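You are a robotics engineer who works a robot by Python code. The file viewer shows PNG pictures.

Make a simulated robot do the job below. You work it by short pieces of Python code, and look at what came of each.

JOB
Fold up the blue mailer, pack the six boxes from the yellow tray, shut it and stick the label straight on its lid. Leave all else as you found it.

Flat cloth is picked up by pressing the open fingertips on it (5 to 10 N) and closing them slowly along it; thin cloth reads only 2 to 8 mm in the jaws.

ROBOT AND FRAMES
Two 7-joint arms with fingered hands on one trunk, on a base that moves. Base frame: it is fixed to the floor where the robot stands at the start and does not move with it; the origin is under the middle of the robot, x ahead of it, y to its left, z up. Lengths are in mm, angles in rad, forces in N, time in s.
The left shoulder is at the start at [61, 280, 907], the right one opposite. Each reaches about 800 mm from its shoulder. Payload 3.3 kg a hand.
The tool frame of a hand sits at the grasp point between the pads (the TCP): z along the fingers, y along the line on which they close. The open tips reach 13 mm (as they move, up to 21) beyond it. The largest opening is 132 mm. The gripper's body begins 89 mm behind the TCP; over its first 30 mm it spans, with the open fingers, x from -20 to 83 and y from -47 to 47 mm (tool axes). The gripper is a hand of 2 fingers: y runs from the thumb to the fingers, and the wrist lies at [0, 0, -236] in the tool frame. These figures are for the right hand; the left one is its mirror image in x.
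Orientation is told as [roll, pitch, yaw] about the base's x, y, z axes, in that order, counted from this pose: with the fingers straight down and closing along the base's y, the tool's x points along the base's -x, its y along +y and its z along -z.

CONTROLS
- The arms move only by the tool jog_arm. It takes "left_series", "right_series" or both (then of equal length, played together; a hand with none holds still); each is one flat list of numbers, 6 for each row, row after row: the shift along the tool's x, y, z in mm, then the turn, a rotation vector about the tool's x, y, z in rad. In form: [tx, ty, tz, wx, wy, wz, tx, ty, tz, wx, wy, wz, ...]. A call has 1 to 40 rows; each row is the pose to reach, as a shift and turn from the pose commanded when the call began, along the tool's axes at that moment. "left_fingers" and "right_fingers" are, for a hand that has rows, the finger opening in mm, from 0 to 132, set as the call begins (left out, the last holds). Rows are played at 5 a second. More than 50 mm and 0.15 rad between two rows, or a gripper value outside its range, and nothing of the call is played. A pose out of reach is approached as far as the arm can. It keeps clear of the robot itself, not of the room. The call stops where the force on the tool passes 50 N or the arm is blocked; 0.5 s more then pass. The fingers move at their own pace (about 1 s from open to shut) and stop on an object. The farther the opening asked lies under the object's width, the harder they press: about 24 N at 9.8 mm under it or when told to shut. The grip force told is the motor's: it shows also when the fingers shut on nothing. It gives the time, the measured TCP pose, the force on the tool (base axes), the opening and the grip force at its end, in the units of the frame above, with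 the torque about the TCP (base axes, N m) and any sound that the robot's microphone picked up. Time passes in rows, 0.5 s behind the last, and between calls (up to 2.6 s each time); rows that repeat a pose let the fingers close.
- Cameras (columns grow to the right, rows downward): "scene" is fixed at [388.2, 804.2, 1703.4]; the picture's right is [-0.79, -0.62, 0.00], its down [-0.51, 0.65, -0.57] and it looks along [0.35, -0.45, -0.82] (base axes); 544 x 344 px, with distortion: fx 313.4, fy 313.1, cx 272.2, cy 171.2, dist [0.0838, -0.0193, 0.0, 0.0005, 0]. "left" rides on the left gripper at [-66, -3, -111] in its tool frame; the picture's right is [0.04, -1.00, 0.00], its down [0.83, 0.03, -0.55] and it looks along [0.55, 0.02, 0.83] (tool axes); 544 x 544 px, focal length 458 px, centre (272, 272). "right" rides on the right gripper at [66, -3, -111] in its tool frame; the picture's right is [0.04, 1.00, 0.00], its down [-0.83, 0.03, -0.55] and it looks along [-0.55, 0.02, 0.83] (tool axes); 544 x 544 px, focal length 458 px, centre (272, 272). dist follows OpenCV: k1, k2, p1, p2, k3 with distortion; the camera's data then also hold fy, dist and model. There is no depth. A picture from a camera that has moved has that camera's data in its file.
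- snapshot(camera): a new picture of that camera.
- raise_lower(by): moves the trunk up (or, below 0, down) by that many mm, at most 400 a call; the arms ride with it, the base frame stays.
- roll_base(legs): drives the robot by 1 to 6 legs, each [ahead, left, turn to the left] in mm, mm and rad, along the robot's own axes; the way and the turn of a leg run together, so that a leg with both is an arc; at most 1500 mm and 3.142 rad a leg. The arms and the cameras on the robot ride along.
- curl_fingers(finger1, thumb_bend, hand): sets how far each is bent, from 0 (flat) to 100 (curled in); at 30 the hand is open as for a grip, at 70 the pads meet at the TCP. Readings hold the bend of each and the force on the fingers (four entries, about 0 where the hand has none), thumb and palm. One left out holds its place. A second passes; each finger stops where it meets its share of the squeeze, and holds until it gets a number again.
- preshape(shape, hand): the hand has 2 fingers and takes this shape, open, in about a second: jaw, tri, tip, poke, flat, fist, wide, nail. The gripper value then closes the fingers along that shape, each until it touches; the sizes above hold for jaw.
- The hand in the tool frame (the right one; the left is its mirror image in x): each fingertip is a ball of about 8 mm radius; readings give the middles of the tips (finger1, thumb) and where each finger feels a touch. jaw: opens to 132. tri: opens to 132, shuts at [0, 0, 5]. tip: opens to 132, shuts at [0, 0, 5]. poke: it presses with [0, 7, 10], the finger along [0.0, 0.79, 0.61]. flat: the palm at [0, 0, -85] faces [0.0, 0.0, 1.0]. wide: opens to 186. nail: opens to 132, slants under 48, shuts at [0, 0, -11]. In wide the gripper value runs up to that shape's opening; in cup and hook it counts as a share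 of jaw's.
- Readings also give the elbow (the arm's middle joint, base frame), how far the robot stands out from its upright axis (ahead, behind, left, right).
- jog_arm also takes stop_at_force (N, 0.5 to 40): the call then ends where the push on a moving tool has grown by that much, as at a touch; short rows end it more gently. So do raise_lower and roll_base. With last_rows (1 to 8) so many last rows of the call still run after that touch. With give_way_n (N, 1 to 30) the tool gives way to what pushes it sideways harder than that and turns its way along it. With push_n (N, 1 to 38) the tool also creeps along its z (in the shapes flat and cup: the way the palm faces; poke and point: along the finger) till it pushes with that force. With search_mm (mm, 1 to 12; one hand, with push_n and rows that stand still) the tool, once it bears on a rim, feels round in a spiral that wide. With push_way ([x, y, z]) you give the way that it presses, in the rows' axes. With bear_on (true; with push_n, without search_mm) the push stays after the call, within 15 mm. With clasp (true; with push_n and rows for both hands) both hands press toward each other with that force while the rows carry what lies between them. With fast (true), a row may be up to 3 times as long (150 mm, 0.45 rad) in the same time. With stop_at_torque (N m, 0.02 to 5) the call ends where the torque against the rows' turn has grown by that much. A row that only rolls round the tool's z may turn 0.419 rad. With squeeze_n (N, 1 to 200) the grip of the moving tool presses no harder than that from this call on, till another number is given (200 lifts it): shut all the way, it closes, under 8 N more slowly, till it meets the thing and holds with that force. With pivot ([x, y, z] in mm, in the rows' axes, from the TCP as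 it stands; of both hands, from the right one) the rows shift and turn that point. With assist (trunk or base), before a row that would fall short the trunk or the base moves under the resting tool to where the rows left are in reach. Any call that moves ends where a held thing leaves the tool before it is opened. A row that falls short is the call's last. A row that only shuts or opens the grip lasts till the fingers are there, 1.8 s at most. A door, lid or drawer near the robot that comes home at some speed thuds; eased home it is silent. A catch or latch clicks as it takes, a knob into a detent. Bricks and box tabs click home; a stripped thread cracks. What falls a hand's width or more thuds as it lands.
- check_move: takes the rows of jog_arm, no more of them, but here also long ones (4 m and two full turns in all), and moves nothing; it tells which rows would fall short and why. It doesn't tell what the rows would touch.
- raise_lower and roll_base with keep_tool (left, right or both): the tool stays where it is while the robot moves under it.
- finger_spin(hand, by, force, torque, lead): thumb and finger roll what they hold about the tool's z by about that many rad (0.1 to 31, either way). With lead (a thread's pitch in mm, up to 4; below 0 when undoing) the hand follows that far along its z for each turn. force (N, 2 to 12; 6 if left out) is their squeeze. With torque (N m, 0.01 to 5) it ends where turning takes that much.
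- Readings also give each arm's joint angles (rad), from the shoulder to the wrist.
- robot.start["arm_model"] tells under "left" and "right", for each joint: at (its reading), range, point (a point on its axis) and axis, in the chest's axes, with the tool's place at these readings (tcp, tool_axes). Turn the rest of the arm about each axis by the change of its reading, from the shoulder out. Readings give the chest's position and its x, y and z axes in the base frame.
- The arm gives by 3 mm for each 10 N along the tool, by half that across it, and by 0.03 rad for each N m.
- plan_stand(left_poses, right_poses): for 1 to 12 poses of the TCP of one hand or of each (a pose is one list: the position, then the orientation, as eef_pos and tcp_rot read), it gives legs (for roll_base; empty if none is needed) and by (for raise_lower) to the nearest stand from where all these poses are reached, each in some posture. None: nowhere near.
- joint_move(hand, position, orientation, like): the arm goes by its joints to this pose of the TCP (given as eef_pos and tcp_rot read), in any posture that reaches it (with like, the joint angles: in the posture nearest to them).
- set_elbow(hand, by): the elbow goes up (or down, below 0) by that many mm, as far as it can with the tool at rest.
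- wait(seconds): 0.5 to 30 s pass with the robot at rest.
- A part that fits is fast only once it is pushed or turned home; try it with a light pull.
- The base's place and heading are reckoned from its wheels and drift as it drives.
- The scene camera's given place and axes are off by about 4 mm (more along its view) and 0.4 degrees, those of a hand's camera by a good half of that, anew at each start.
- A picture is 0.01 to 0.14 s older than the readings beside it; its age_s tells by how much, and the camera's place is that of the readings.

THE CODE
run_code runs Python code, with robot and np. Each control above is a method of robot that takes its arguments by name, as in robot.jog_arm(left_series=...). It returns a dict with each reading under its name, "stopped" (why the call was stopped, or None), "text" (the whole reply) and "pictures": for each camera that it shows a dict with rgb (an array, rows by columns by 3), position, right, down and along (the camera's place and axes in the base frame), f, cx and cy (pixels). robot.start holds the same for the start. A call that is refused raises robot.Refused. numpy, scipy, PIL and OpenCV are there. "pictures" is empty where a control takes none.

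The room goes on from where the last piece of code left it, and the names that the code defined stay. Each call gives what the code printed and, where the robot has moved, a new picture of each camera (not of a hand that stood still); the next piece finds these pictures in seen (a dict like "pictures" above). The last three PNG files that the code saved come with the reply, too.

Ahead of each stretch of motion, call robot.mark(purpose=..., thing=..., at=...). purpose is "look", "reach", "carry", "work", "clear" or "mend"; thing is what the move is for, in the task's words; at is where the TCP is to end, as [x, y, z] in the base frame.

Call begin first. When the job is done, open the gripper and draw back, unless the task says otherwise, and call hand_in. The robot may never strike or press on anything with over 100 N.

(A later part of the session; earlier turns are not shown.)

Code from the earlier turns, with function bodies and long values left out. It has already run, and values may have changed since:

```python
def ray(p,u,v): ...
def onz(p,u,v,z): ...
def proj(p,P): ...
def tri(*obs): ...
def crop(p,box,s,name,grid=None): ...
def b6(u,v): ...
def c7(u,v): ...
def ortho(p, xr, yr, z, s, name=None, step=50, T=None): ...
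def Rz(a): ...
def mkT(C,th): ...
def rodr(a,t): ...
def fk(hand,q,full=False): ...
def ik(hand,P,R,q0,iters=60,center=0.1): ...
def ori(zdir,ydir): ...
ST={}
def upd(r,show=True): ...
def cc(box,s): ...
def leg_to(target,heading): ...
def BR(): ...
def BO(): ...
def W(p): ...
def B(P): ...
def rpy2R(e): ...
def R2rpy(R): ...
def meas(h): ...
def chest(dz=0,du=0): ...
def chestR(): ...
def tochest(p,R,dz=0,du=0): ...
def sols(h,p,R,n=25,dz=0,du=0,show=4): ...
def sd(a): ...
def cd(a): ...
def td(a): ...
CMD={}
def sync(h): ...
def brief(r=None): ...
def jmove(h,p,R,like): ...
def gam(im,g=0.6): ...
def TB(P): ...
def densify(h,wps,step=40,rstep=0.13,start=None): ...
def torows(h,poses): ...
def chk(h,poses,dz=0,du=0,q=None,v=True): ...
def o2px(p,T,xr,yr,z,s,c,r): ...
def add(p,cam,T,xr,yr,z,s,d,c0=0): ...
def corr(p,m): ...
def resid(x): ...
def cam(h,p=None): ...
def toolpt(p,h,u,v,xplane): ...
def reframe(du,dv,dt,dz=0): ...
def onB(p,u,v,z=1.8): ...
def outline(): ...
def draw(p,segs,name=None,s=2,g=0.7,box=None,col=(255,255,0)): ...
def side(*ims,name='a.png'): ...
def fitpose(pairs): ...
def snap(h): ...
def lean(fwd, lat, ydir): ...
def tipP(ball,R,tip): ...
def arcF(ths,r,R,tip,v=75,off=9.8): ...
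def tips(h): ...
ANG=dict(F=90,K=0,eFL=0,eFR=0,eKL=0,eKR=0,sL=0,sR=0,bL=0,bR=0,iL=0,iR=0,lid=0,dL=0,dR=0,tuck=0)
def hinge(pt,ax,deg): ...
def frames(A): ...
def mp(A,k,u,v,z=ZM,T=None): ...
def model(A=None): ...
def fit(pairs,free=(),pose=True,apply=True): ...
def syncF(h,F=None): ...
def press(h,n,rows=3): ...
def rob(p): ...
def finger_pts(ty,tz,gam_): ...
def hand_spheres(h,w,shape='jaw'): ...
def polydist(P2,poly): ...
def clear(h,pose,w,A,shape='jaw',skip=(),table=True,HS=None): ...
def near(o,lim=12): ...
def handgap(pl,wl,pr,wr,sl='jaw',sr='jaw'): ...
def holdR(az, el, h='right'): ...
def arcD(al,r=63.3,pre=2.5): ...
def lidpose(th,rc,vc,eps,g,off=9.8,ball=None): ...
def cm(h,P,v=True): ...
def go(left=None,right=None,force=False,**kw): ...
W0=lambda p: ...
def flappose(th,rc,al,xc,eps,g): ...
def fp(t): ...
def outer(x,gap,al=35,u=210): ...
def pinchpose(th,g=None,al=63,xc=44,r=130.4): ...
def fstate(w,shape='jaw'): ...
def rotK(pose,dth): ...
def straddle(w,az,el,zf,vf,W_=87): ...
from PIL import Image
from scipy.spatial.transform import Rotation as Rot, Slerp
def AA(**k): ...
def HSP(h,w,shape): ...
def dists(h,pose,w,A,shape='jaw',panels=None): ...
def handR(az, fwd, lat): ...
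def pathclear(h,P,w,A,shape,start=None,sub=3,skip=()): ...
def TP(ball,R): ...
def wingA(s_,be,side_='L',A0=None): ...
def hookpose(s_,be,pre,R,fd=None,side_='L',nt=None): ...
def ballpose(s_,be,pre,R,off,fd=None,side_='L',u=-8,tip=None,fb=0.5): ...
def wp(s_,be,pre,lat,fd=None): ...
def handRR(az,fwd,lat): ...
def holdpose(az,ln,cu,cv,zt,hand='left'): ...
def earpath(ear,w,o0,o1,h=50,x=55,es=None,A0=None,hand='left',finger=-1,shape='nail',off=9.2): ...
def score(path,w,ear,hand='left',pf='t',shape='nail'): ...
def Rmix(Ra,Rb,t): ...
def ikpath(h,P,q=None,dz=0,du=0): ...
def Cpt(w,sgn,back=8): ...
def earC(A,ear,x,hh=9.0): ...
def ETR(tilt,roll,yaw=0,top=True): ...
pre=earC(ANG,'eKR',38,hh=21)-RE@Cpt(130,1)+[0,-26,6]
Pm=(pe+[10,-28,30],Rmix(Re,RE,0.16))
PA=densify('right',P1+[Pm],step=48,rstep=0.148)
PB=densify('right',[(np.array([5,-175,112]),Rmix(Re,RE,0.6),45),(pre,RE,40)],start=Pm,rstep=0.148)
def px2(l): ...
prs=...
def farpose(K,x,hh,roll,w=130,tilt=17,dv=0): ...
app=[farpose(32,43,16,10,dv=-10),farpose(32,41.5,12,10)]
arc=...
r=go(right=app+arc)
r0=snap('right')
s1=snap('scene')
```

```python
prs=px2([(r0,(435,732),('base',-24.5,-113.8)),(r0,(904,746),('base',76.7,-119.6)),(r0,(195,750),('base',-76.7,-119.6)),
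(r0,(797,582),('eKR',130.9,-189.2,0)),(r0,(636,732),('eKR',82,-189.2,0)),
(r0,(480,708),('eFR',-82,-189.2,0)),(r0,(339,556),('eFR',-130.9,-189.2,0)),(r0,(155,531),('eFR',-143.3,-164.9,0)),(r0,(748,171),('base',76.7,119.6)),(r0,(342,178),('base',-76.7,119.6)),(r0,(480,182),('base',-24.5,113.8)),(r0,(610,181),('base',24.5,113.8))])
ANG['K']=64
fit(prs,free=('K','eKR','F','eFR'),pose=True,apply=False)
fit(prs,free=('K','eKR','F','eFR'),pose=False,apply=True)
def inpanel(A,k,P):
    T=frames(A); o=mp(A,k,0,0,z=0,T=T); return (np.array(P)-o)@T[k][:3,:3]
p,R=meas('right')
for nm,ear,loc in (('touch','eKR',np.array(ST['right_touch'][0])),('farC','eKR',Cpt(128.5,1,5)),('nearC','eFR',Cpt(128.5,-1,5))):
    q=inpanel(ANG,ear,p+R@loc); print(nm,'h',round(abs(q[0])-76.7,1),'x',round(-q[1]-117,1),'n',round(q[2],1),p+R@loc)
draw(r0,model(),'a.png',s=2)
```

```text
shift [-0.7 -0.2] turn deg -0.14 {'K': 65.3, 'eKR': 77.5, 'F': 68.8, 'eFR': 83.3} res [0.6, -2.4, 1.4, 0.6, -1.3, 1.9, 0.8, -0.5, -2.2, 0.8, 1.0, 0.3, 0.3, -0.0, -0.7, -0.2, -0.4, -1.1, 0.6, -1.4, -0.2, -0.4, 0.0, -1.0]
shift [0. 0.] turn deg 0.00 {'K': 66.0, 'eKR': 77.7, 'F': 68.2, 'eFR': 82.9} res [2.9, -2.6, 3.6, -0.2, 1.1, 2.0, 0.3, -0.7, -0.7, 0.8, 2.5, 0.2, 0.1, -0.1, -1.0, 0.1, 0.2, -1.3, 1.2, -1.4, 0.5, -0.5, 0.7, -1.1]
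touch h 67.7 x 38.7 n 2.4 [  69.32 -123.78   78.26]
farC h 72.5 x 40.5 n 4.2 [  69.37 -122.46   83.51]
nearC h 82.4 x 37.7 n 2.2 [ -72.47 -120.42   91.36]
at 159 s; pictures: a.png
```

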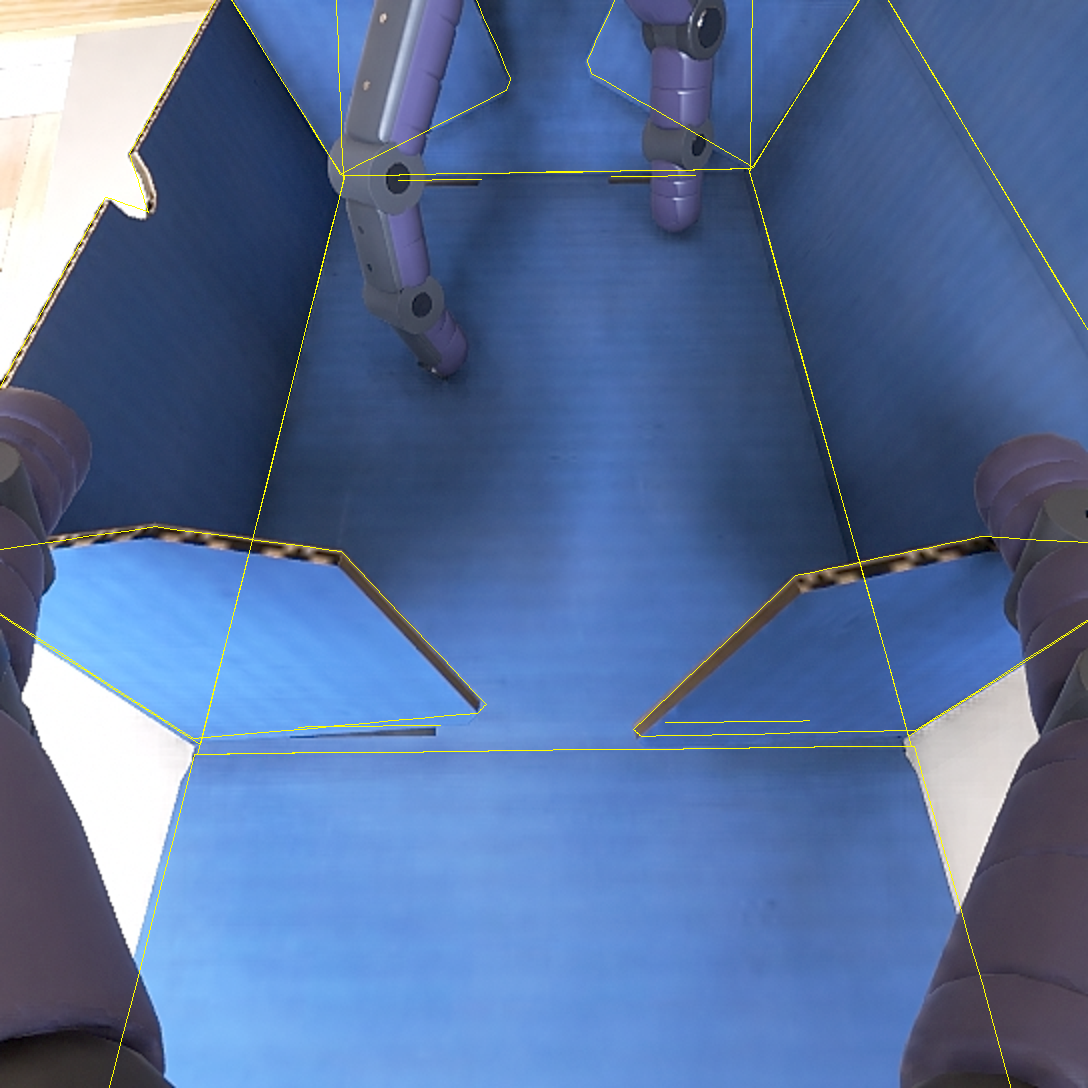

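```python
fit(prs,free=('K','eKR','F','eFR'),pose=True,apply=True); sync('right')
from scipy.optimize import brentq
def bothpose(w,x=38,hh=4.6,back=6,tilt=17,du=0,dz=0,roll=0):
    R=ETR(tilt,roll); c=Cpt(w,1,back)
    th=brentq(lambda t: earC(AA(K=t,eKR=80),'eKR',x,hh)[0]-c[1],40,110)
    e=earC(AA(K=th,eKR=80),'eKR',x,hh)
    return (np.array([du,e[1],e[2]+dz])-R@np.array([0,0,c[2]]),R),th
for w in (128.5,112,96,80,66,58,52): 
    q,th=bothpose(w); print(w,q[0],round(th,1))
print(meas('right')[0])
qa,_=bothpose(128.5,du=-0.6,roll=1.2,dz=1.2); qb,_=bothpose(128.5,du=-0.6,roll=-0.2,dz=-0.8)
robot.mark(purpose='work',thing='front and back walls of the mailer (by their right ears)',at=W(bothpose(58)[0][0]).tolist())
r=go(right=[qa,qb])
p,R=meas('right')
for ear,t in zip(('eKR','eFR'),ST['right_touch']):
    if t is not None:
        q=inpanel(ANG,ear,p+R@np.array(t)); print(ear,'h',round(abs(q[0])-76.7,1),'x',round(-q[1]-117,1),'n',round(q[2],1))
```

```text
shift [-0.7 -0.2] turn deg -0.14 {'K': 65.3, 'eKR': 77.5, 'F': 68.8, 'eFR': 83.3} res [0.6, -2.4, 1.4, 0.6, -1.3, 1.9, 0.8, -0.5, -2.2, 0.8, 1.0, 0.3, 0.3, -0.0, -0.7, -0.2, -0.4, -1.1, 0.6, -1.4, -0.2, -0.4, 0.0, -1.0]
128.5 [   0.   -123.8    81.42] 66.8
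112 [   0.   -123.55   80.68] 71.1
96 [   0.   -123.71   79.38] 76.1
80 [   0.   -123.91   77.31] 81.5
66 [   0.   -124.15   74.86] 86.4
58 [   0.   -124.29   73.15] 89.3
52 [   0.   -124.41   71.7 ] 91.6
[  -0.51 -121.51   87.5 ]
left  p [ 6.58 45.15 16.4 ] z [0.12, -0.13, -0.98] y [-0.7, -0.71, 0.01] F [-1.66  4.95 34.9 ] w 91.0 g 0.2 ff [22.9, 0.0, 0.0, 0.0, 11.5, 0.0]
      q [1.52, 0.25, -2.1, 1.85, -0.9, -0.28, 0.49] tips [[-0.5, 52.7, 4.9], [0.2, -53.4, 5.4]] nail [43.0, 43.0]
right p [  -1.21 -124.12   82.7 ] z [0.0, 0.96, -0.29] y [1.0, -0.0, 0.0] F [ 0.66 -0.25  6.8 ] w 128.9 g 0.0 ff [4.6, 0.1, 0.0, 0.0, 2.4, 0.0]
      q [0.43, 0.9, -1.32, 1.97, -0.12, 0.13, 2.15] tips [[0.3, 72.8, 5.2], [0.1, -72.7, 3.9]] jaw [30.0, 31.0]
t 159.8 stopped None ['left_still pressing with: 33', 'left_touch: [[-5.6, 55.7, 13.6], [-4.8, -59.0, 13.2]]', 'right_touch: [[-6.0, 70.8, 0.0], [-5.6, -71.2, 6.5]]', "right joints allow a turn about the tool's z of: [0.873, -5.236]"]
eKR h 66.2 x 39.3 n 0.5
eFR h 67.9 x 31.0 n 2.0
at 160 s; pictures: scene, right
```

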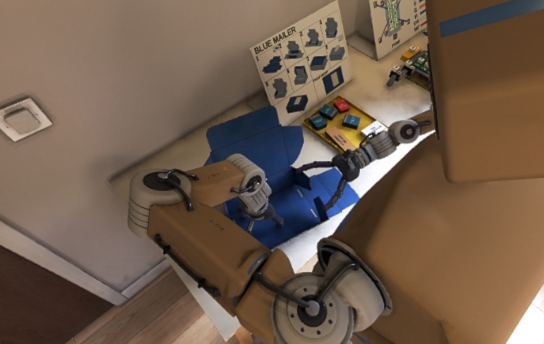

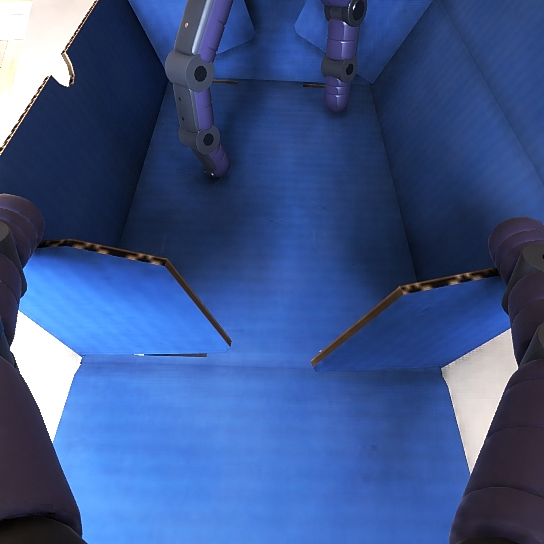

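```python
def aboutfar(pose,roll,yaw,d=(0,0,0),w=128.5):
    c=pose[0]+pose[1]@Cpt(w,1,6); R=ETR(17,roll,yaw); return (c+np.array(d)-R@Cpt(w,1,6),R)
c0=CMD['right']
rows=[aboutfar(c0,1.3,0.3,(0.5,0,0.3)),aboutfar(c0,1.3,2.4,(2,0,0.3)),aboutfar(c0,-0.7,2.4,(2,0,-0.3))]
r=go(right=rows)
def showtouch():
    p,R=meas('right')
    for ear,t in zip(('eKR','eFR'),ST['right_touch']):
        if t is not None:
            q=inpanel(ANG,ear,p+R@np.array(t)); print(ear,'at',p+R@np.array(t),'h',round(abs(q[0])-76.7,1),'x',round(-q[1]-117,1),'n',round(q[2],1))
showtouch(); print(CMD['right'][0])
```

```text
left  p [ 6.02 44.68 13.9 ] z [0.12, -0.12, -0.98] y [-0.7, -0.71, 0.0] F [-2.56  1.82 32.8 ] w 87.3 g 0.7 ff [18.7, 0.0, 0.0, 0.0, 14.8, 0.0]
      q [1.52, 0.25, -2.1, 1.85, -0.9, -0.29, 0.5] tips [[0.0, 53.2, 3.8], [0.1, -54.2, 4.2]] nail [43.0, 43.0]
right p [   1.1  -120.47   82.4 ] z [0.04, 0.96, -0.29] y [1.0, -0.04, 0.02] F [ 0.16 -0.37  8.3 ] w 128.8 g 0.1 ff [3.3, 0.0, 0.1, 0.1, 4.1, 0.0]
      q [0.43, 0.89, -1.35, 1.97, -0.06, 0.09, 2.13] tips [[0.0, 72.3, 6.2], [0.1, -72.7, 3.9]] jaw [31.0, 31.0]
t 160.9 stopped None ['left_still pressing with: 33', 'left_touch: [[-5.2, 55.9, 12.8], [-4.7, -60.0, 12.0]]', 'right_touch: [[-6.3, 70.2, -0.9], [-5.7, -71.6, -1.7]]', "right joints allow a turn about the tool's z of: [0.873, -5.236]"]
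eKR at [  71.26 -125.67   77.97] h 67.7 x 38.1 n 0.5
eFR at [ -70.46 -121.17   76.07] h 67.8 x 33.2 n 0.6
[   1.49 -121.27   78.91]
at 161 s; pictures: scene, right, left
```

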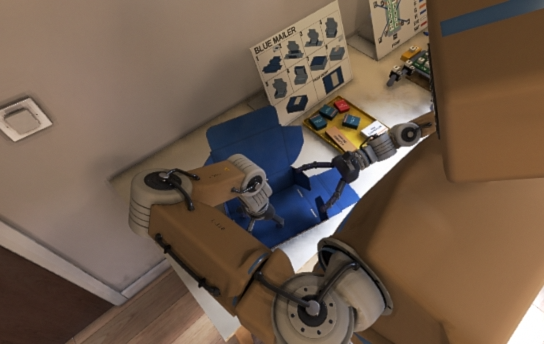

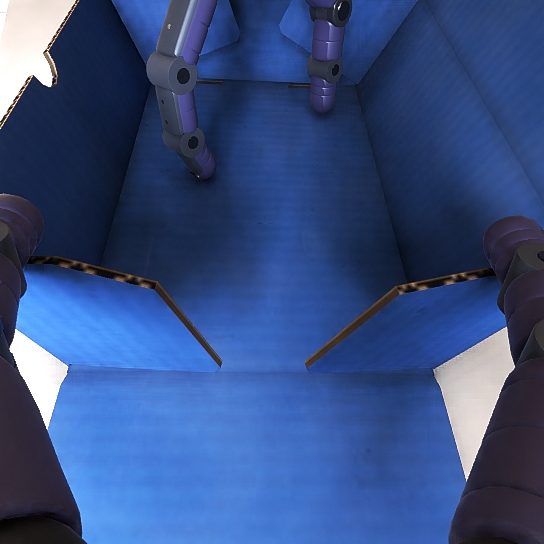

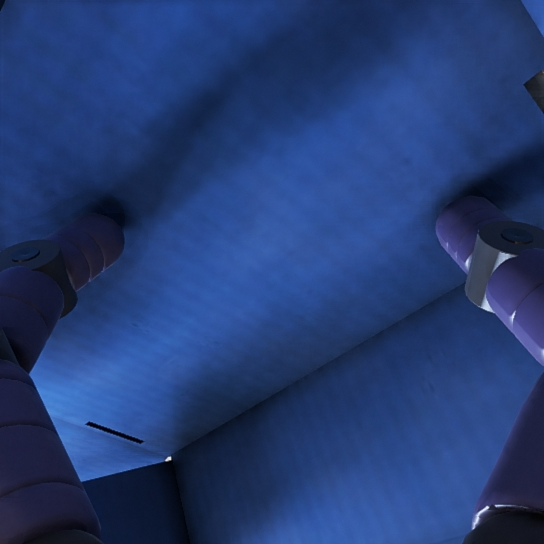

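```python
c0=CMD['right']
r=go(right=[(c0[0]+[0,0,-1.2],c0[1]),(c0[0]+[0,0,-2.0],c0[1])],rf=110)
showtouch()
r0=snap('right'); draw(r0,model(AA(K=71,F=74)),'a.png',s=2)
```

```text
left  p [ 6.2  44.76 13.4 ] z [0.13, -0.12, -0.98] y [-0.7, -0.71, -0.0] F [-3.76  3.03 31.3 ] w 87.0 g 0.1 ff [18.0, 0.0, 0.0, 0.0, 14.1, 0.0]
      q [1.52, 0.25, -2.1, 1.85, -0.9, -0.29, 0.5] tips [[0.5, 53.8, 3.3], [0.1, -54.2, 4.2]] nail [43.0, 42.0]
right p [   1.21 -120.96   80.9 ] z [0.04, 0.96, -0.29] y [1.0, -0.03, 0.02] F [ 1.57 -1.82  8.8 ] w 112.9 g 16.3 ff [4.4, 0.0, 0.1, 0.0, 4.1, 0.0]
      q [0.43, 0.89, -1.35, 1.97, -0.06, 0.1, 2.13] tips [[-0.2, 64.6, 4.9], [-0.6, -64.3, 5.1]] jaw [36.0, 35.0]
t 161.8 stopped None ['left_still pressing with: 33', 'left_touch: [[-4.7, 55.9, 11.7], [-4.2, -59.3, 11.4]]', 'right_touch: [[-5.7, 63.8, -0.9], [-7.1, -64.3, -1.9]]', "right joints allow a turn about the tool's z of: [0.873, -5.236]"]
eKR at [  64.99 -125.58   76.95] h 64.2 x 43.3 n 1.7
eFR at [ -63.05 -122.73   73.41] h 62.7 x 39.3 n -0.2
at 162 s; pictures: scene, right, a.png
```

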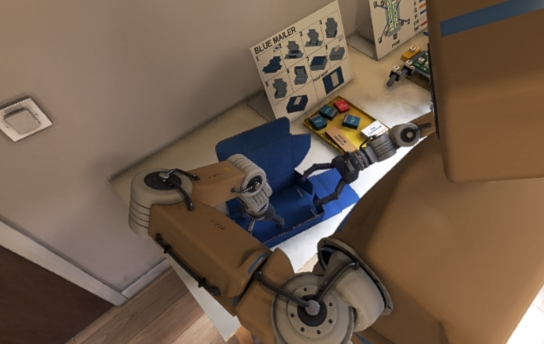

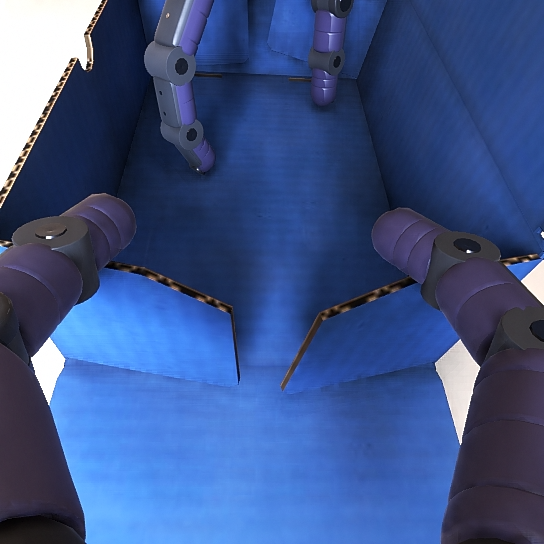

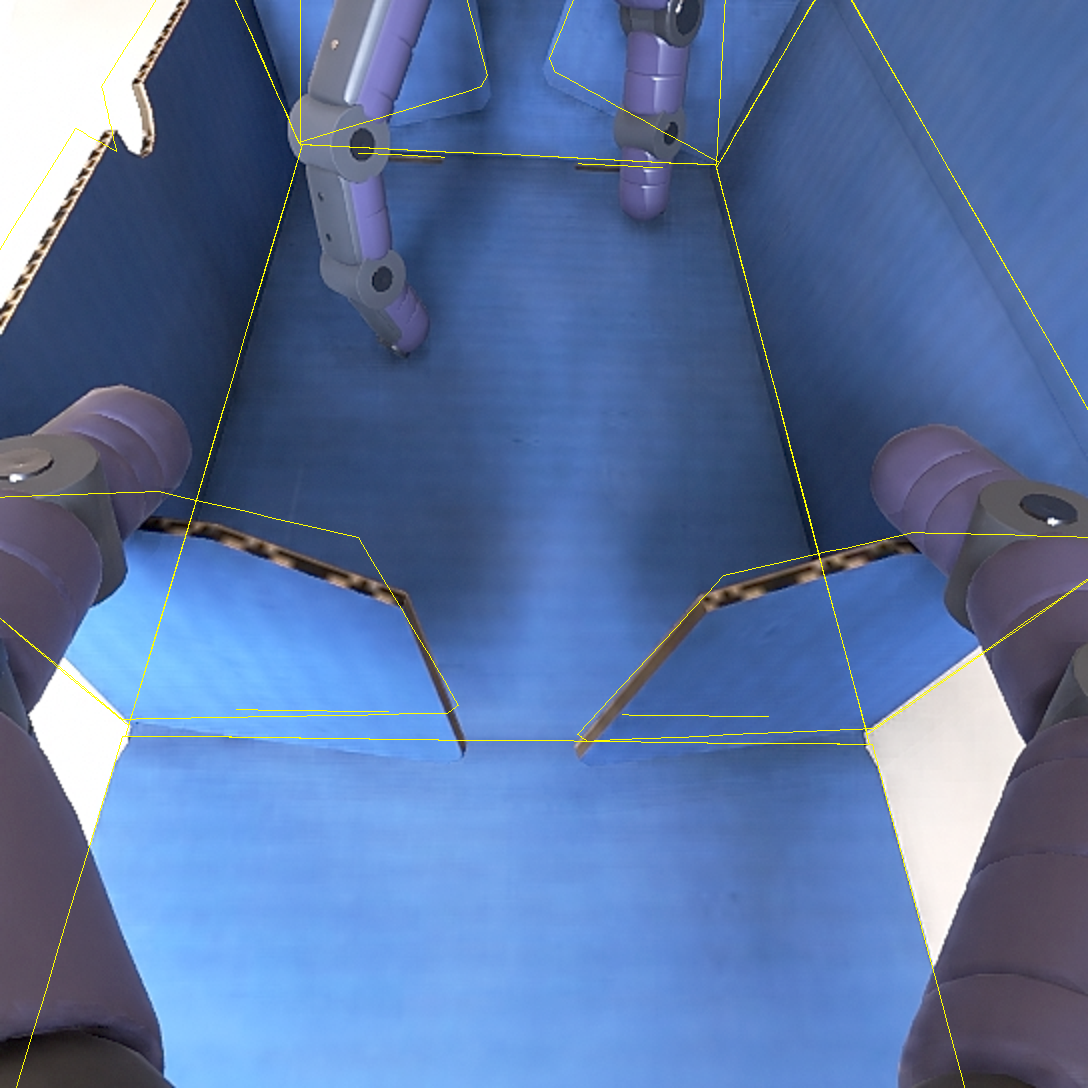

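```python
rr=robot.snapshot(camera='right'); print([k for k in rr.keys()]); print(rr['text'][:1500])
r0=snap('right'); draw(r0,model(AA(K=80,F=84)),'a.png',s=2)
s1=snap('scene'); draw(s1,model(AA(K=80,F=84)),'s.png',s=5,box=(200,90,400,260))
```

```text
['stopped', 'text', 'taken', 'pictures']
taken
at 162 s; pictures: a.png, s.png
```

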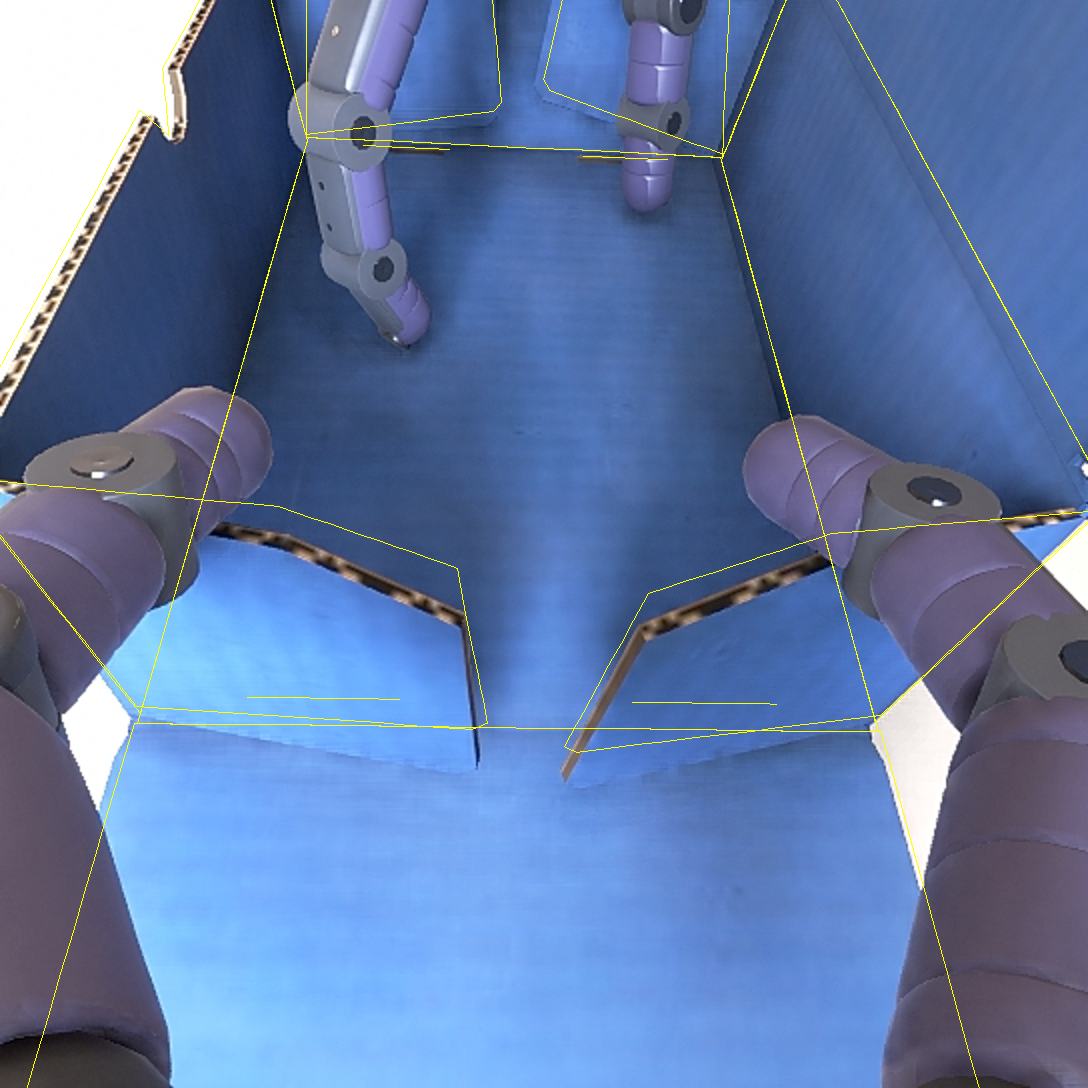

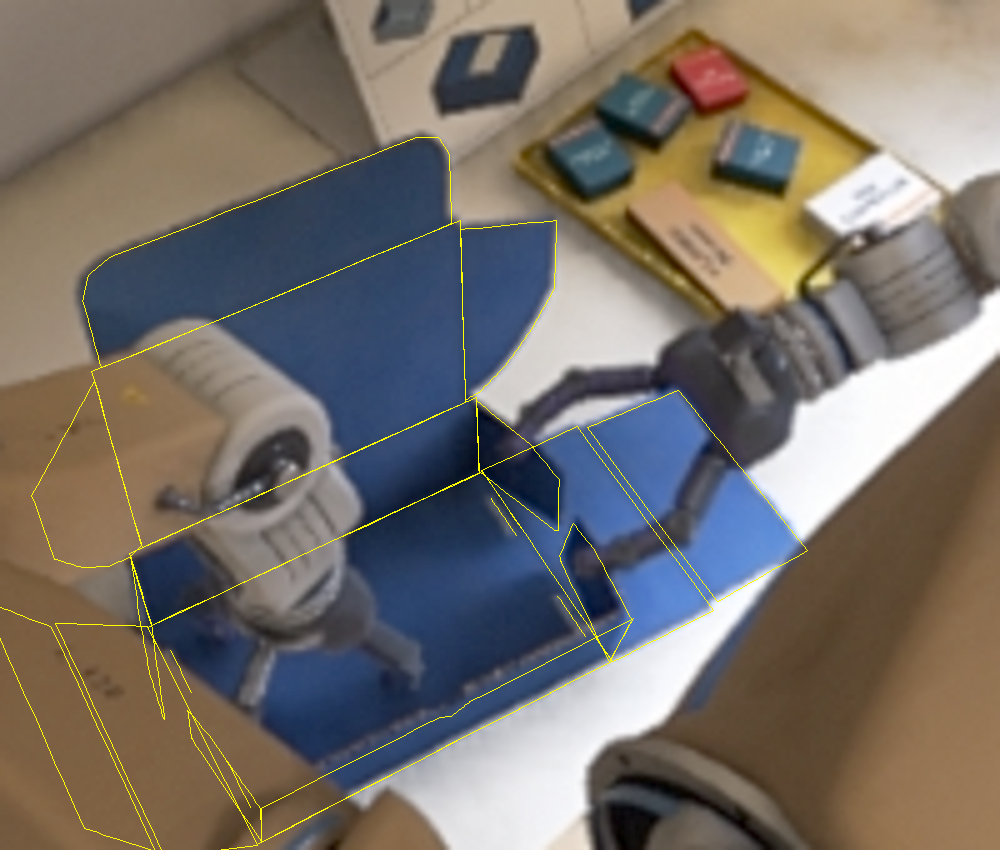

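```python
r=robot.wait(seconds=0.5); upd(r,False); brief(r)
r0=snap('right')
prs=px2([(r0,(872,728),('base',76.7,-119.6)),(r0,(133,720),('base',-76.7,-119.6)),
(r0,(642,630),('eKR',130.9,-189.2,0)),(r0,(565,777),('eKR',82,-189.2,0)),
(r0,(478,762),('eFR',-82,-189.2,0)),(r0,(462,618),('eFR',-130.9,-189.2,0)),(r0,(290,543),('eFR',-143.3,-164.9,0)),(r0,(720,158),('base',76.7,119.6)),(r0,(444,153),('base',-24.5,113.8)),(r0,(579,158),('base',24.5,113.8)),(r0,(152,119),('F',-148.7,-10,0)),(r0,(173,68),('F',-148.7,10,0)),(r0,(1084,513),('eKR',146.5,-117,0))])
ANG.update(K=80,F=85)
fit(prs,free=('K','eKR','F','eFR'),pose=True,apply=False)
draw(r0,model(),'a.png',s=2)
```

```text
left  p [ 6.29 44.8  13.4 ] z [0.12, -0.12, -0.98] y [-0.7, -0.71, 0.0] F [-2.02  2.82 31.5 ] w 87.0 g 0.7 ff [17.8, 0.1, 0.0, 0.0, 14.1, 0.0]
      q [1.52, 0.25, -2.1, 1.85, -0.9, -0.29, 0.5] tips [[0.5, 53.8, 3.3], [0.1, -54.2, 4.2]] nail [43.0, 42.0]
right p [   0.76 -120.18   79.9 ] z [0.04, 0.96, -0.29] y [1.0, -0.03, 0.02] F [ 0.43 -0.47  7.6 ] w 95.8 g 1.3 ff [3.8, 0.0, 0.0, 0.0, 2.6, 0.1]
      q [0.42, 0.88, -1.35, 1.97, -0.06, 0.1, 2.13] tips [[-0.1, 55.8, 7.0], [0.2, -57.8, 5.9]] jaw [41.0, 45.0]
t 162.7 stopped None ['left_mean force: [-1.41, 4.19, 32.26]', 'left_still pressing with: 33', 'left_touch: [[-5.4, 56.4, 12.2], [-5.1, -59.2, 12.6]]', 'right_mean force: [0.3, -0.34, 4.88]', 'right_touch: [[-5.9, 58.2, -4.6], [-7.6, -58.4, -2.0]]']
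shift [0.4 1.4] turn deg -0.06 {'K': 81.7, 'eKR': 73.9, 'F': 87.0, 'eFR': 78.3} res [0.7, 1.5, -0.8, 0.8, -0.6, 0.0, -0.5, 0.4, 0.3, 1.3, 1.0, 0.1, 0.6, -1.0, -1.5, -0.3, 1.3, -0.7, 0.4, 0.1, -1.4, -6.0, -0.9, -1.1, 1.2, -0.6]
at 163 s; pictures: scene, right, a.png
```

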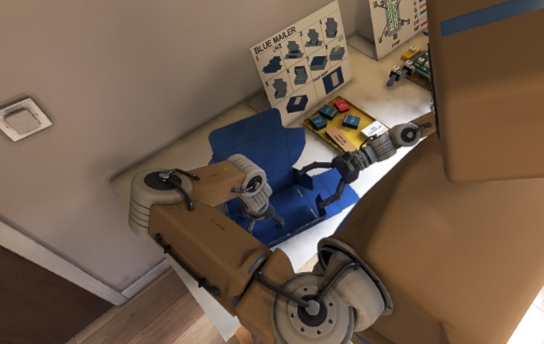

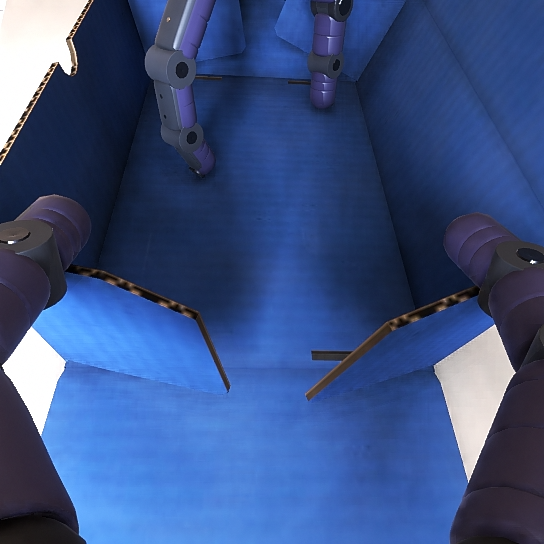

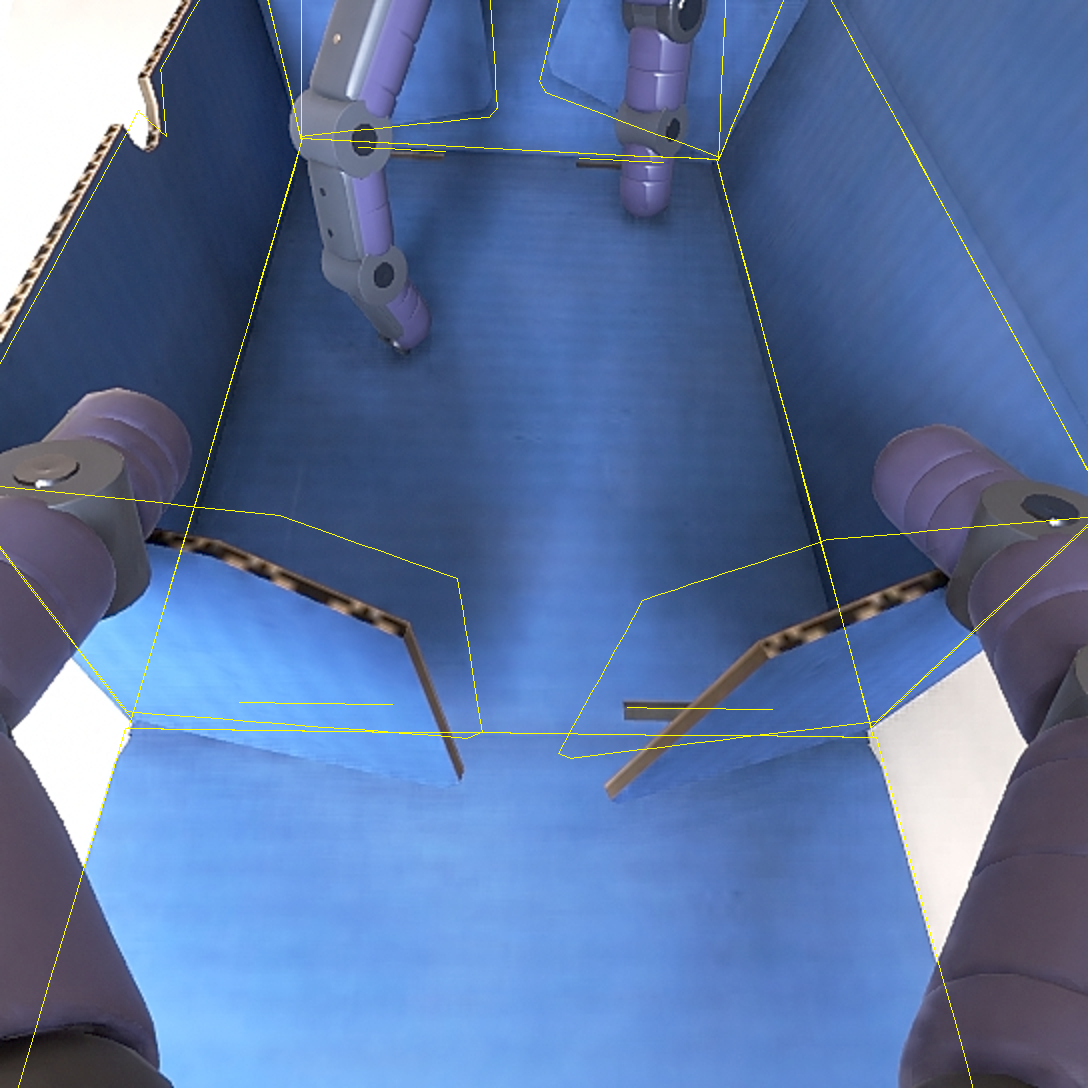

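```python
r=robot.wait(seconds=0.5); upd(r,False); brief(r)
r0=snap('right')
draw(r0,model(AA(K=72,F=80,eKR=68,eFR=72)),'a.png',s=2)
```

```text
left  p [ 6.29 44.8  13.4 ] z [0.13, -0.12, -0.98] y [-0.7, -0.71, -0.0] F [-2.78  2.81 32.6 ] w 87.0 g 0.7 ff [17.9, 0.0, 0.0, 0.0, 14.1, 0.0]
      q [1.52, 0.25, -2.1, 1.85, -0.9, -0.29, 0.5] tips [[0.5, 53.8, 3.3], [0.1, -54.2, 4.2]] nail [42.0, 42.0]
right p [   1.06 -120.37   80.  ] z [0.04, 0.96, -0.29] y [1.0, -0.03, 0.02] F [ 0.19 -0.68  5.6 ] w 106.4 g 0.9 ff [3.2, 0.1, 0.0, 0.0, 3.5, 0.0]
      q [0.43, 0.88, -1.35, 1.97, -0.06, 0.1, 2.13] tips [[-0.2, 61.6, 5.2], [-0.7, -61.7, 4.9]] jaw [37.0, 38.0]
t 163.6 stopped None ['left_mean force: [-0.98, 4.0, 32.03]', 'left_still pressing with: 33', 'left_touch: [[-5.7, 55.8, 12.2], [-5.4, -58.9, 11.5]]', 'right_mean force: [1.02, -1.11, 7.31]', 'right_touch: [[-6.1, 64.9, -7.8], [-7.0, -62.8, -2.5]]']
at 164 s; pictures: scene, a.png
```

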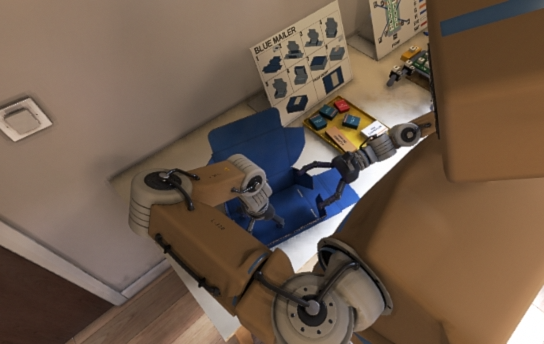

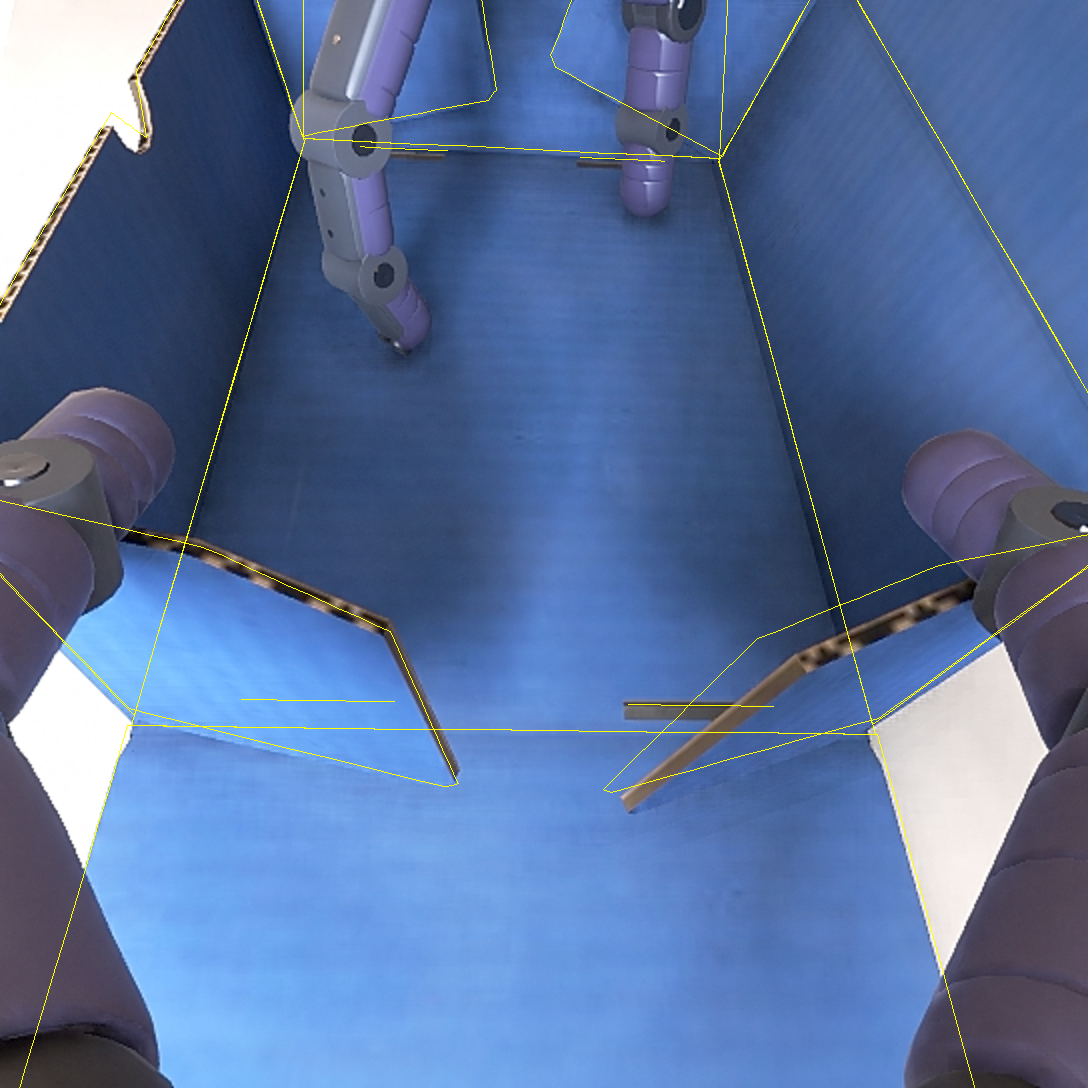

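```python
def fitET(r0,pts,apply=True):
    names={'cK':('base',76.7,-119.6),'cF':('base',-76.7,-119.6),'K2':('eKR',130.9,-189.2,0),'Kb':('eKR',82,-189.2,0),'Fb':('eFR',-82,-189.2,0),'F2':('eFR',-130.9,-189.2,0),'F1':('eFR',-143.3,-164.9,0),'K1':('eKR',143.3,-164.9,0),'cKL':('base',76.7,119.6),'sF':('base',-24.5,113.8),'sK':('base',24.5,113.8),'n1':('F',-148.7,-10,0),'n2':('F',-148.7,10,0),'Kr':('eKR',146.5,-117,0),'sKR':('base',24.5,-113.8),'sFR':('base',-24.5,-113.8)}
    c=CMD['right']; cw=(W(c[0]),BR()@c[1])
    fit(px2([(r0,p,names[k]) for k,p in pts.items()]),free=('K','eKR','F','eFR'),pose=True,apply=apply)
    CMD['right']=(B(cw[0]),BR().T@cw[1])
ANG.update(K=71,F=80,eKR=62,eFR=72)
print(CMD['right'][0])
fitET(r0,dict(cK=(871,731),cF=(133,726),K2=(803,661),Kb=(627,803),Fb=(457,770),F2=(388,621),F1=(196,542),cKL=(719,161),sF=(445,156),sK=(577,163),n1=(110,127),sKR=(624,710)))
print(CMD['right'][0]); showtouch()
def ETmove(tilt,droll,d):
    p,R=CMD['right']; c=p+R@np.array([-6,0,-4.])
    t0=np.degrees(np.arcsin(-R[2,2]))
    Rn=Rot.from_rotvec(np.array([1,0,0])*np.radians(t0-tilt)).as_matrix()@R
    Rn=Rot.from_rotvec(np.array([0,1,0])*np.radians(droll)).as_matrix()@Rn
    return (c+np.array(d)-Rn@np.array([-6,0,-4.]),Rn)
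q=ETmove(9,0.7,(0,4,-2.2)); print(q, q[0]-236*q[1][:,2]); m,e,Q=ikpath('right',densify('right',[q])); print(m,e,Q[-1]); print(ST['right_elbow'])
```

```text
[   1.49 -121.27   76.91]
shift [-0.1 -0.3] turn deg 0.01 {'K': 69.2, 'eKR': 65.5, 'F': 79.3, 'eFR': 74.1} res [1.9, 2.0, -1.6, 0.5, 0.8, -1.0, -2.1, 1.7, 1.2, 2.0, 0.3, -0.7, 0.7, -0.3, -0.8, -1.4, 0.7, -1.4, 1.5, -1.7, -3.5, -6.5, 1.5, -1.2]
[   1.54 -120.95   76.91]
eKR at [  65.72 -131.45   77.68] h 67.9 x 40.2 n 3.3
eFR at [ -61.68 -122.42   72.86] h 67.9 x 28.5 n 3.4
(array([   1.6 , -117.64,   75.44]), array([[-0.  ,  1.  ,  0.04],
       [ 0.16, -0.04,  0.99],
       [ 0.99,  0.01, -0.16]])) [  -7.44 -350.54  112.5 ]
0.63 0.0 [ 0.32  0.82 -1.27  1.81 -0.04  0.32  2.07]
[349.1, -55.7, 1087.6]
at 164 s; pictures: none, as the robot has not moved
```

```python
r=go(right=densify('right',[q],rstep=0.08),quiet=True); print(ST['right_force'],ST['right_finger forces'],ST['right_touch'])
r=robot.curl_fingers(finger1=46,thumb_bend=41.5,hand='right'); upd(r,False); brief(r)
r0=snap('right'); draw(r0,model(AA(K=79,F=84,eKR=72,eFR=80)),'a.png',s=2)
```

```text
[0.0, -2.0, 12.8] [8.2, 0.0, 0.0, 0.1, 4.0, 0.1] [[-5.5, 64.5, -10.0], [-7.2, -62.1, -3.2]]
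left  p [ 6.32 44.99 13.4 ] z [0.12, -0.12, -0.98] y [-0.7, -0.71, 0.0] F [-2.12  3.54 30.3 ] w 87.0 g 0.9 ff [18.2, 0.0, 0.1, 0.0, 13.2, 0.0]
      q [1.52, 0.25, -2.1, 1.84, -0.89, -0.29, 0.49] tips [[0.1, 53.7, 3.4], [0.1, -54.2, 4.2]] nail [43.0, 42.0]
right p [   1.54 -116.36   78.8 ] z [0.04, 0.99, -0.16] y [1.0, -0.04, 0.01] F [-0.57 -1.68  9.8 ] w 93.2 g 4.8 ff [7.8, 0.0, 0.0, 0.1, 2.0, 0.1]
      q [0.36, 0.84, -1.35, 1.84, 0.02, 0.3, 2.09] tips [[-0.4, 51.1, 4.1], [0.1, -57.4, 4.6]] fingers [44.0, 43.0]
t 165.9 stopped None ['left_mean force: [-1.12, 3.57, 31.65]', 'left_still pressing with: 33', 'left_touch: [[-5.3, 55.8, 12.3], [-5.3, -58.9, 11.8]]', 'right_mean force: [0.43, -0.83, 9.23]', 'right_touch: [[-5.0, 58.0, -9.7], [-6.6, -56.7, -4.1]]']
at 166 s; pictures: scene, right, a.png
```

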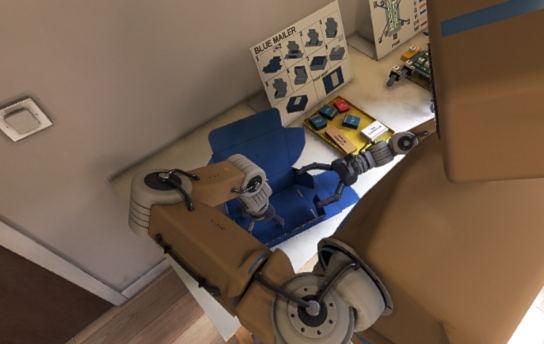

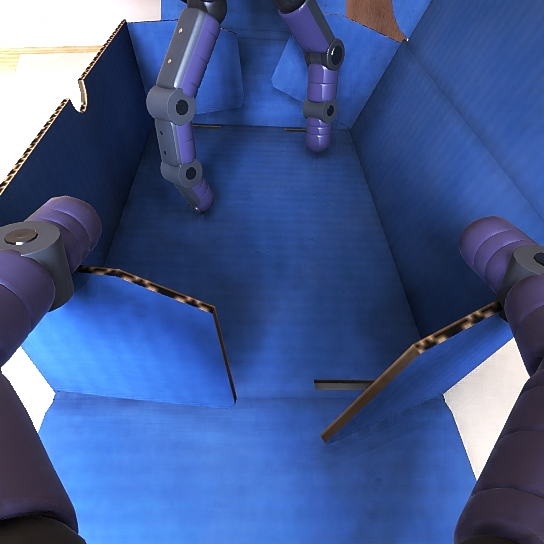

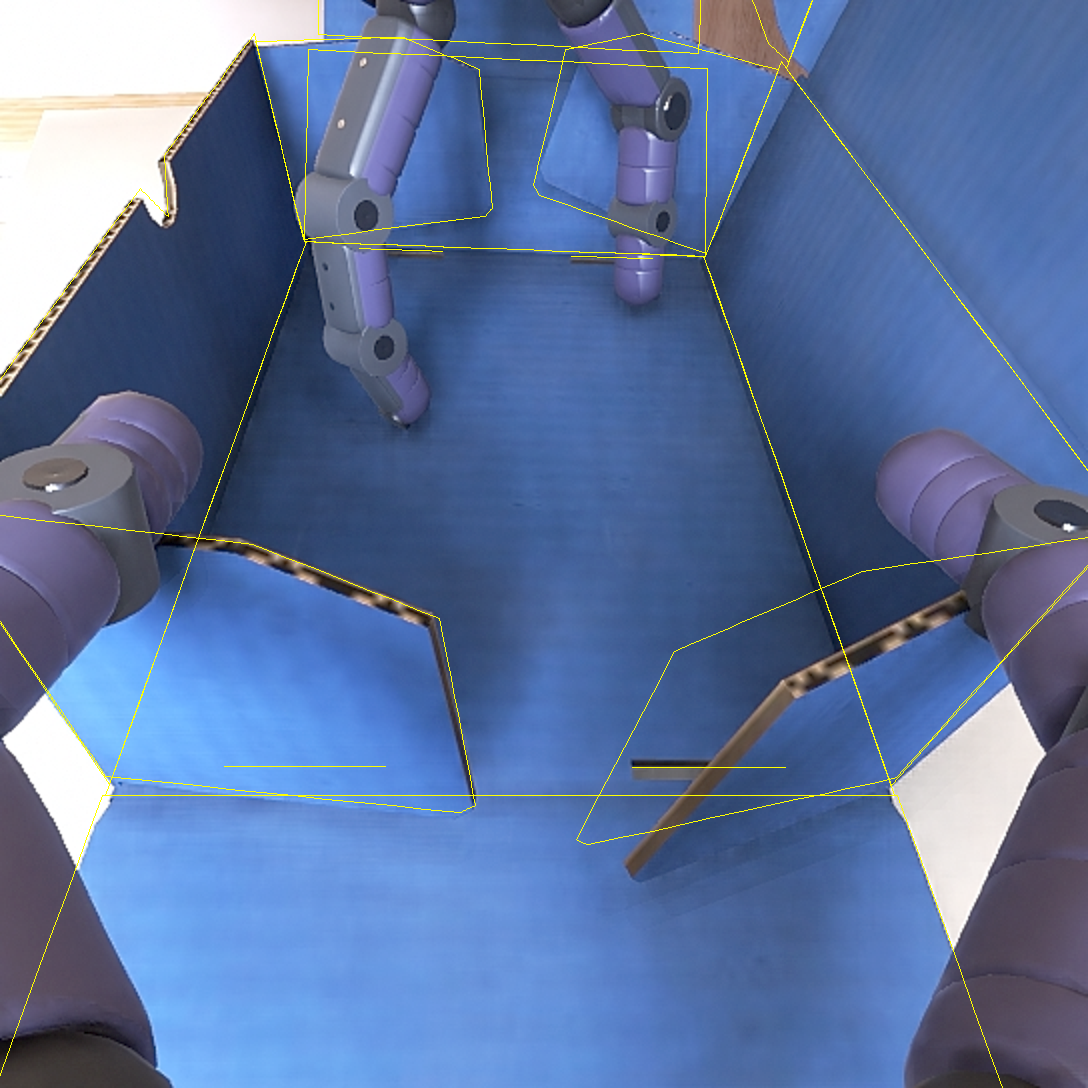

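```python
r=robot.wait(seconds=0.5); upd(r,False); brief(r); print(r['right_bend'],r['right_moment'])
r0=snap('right'); l0=snap('left')
draw(r0,model(AA(K=72,F=83,eKR=62,eFR=80)),'a.png',s=2)
cc(r0,(120,0,420,140),5) if False else None
gam(Image.fromarray(r0['rgb']).crop((120,0,430,160)).resize((1550,800),Image.BICUBIC),0.8).save('b.png')
```

```text
left  p [ 6.32 44.99 13.4 ] z [0.12, -0.12, -0.98] y [-0.7, -0.71, 0.0] F [-2.1   3.01 30.7 ] w 87.0 g 0.6 ff [18.0, 0.0, 0.1, 0.0, 13.6, 0.0]
      q [1.52, 0.25, -2.1, 1.85, -0.89, -0.29, 0.49] tips [[0.1, 53.7, 3.4], [0.1, -54.2, 4.2]] nail [43.0, 42.0]
right p [   2.2  -116.61   78.9 ] z [0.04, 0.99, -0.16] y [1.0, -0.04, 0.01] F [ 1.71 -0.88 10.2 ] w 98.7 g 4.6 ff [7.3, 0.0, 0.0, 0.1, 2.7, 0.0]
      q [0.36, 0.84, -1.35, 1.84, 0.02, 0.3, 2.09] tips [[0.7, 56.7, 6.2], [0.1, -57.4, 4.6]] fingers [40.0, 40.0]
t 167.1 stopped None ['left_mean force: [-1.19, 3.67, 31.73]', 'left_still pressing with: 33', 'left_touch: [[-4.7, 56.4, 11.5], [-4.7, -58.5, 11.5]]', 'right_mean force: [-0.02, -1.66, 9.8]', 'right_touch: [[-5.9, 60.9, -10.1], [-7.2, -58.4, -3.7]]']
[40.0, 40.0] [-0.26, -0.21, -0.02]
at 167 s; pictures: scene, right, a.png, b.png
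```

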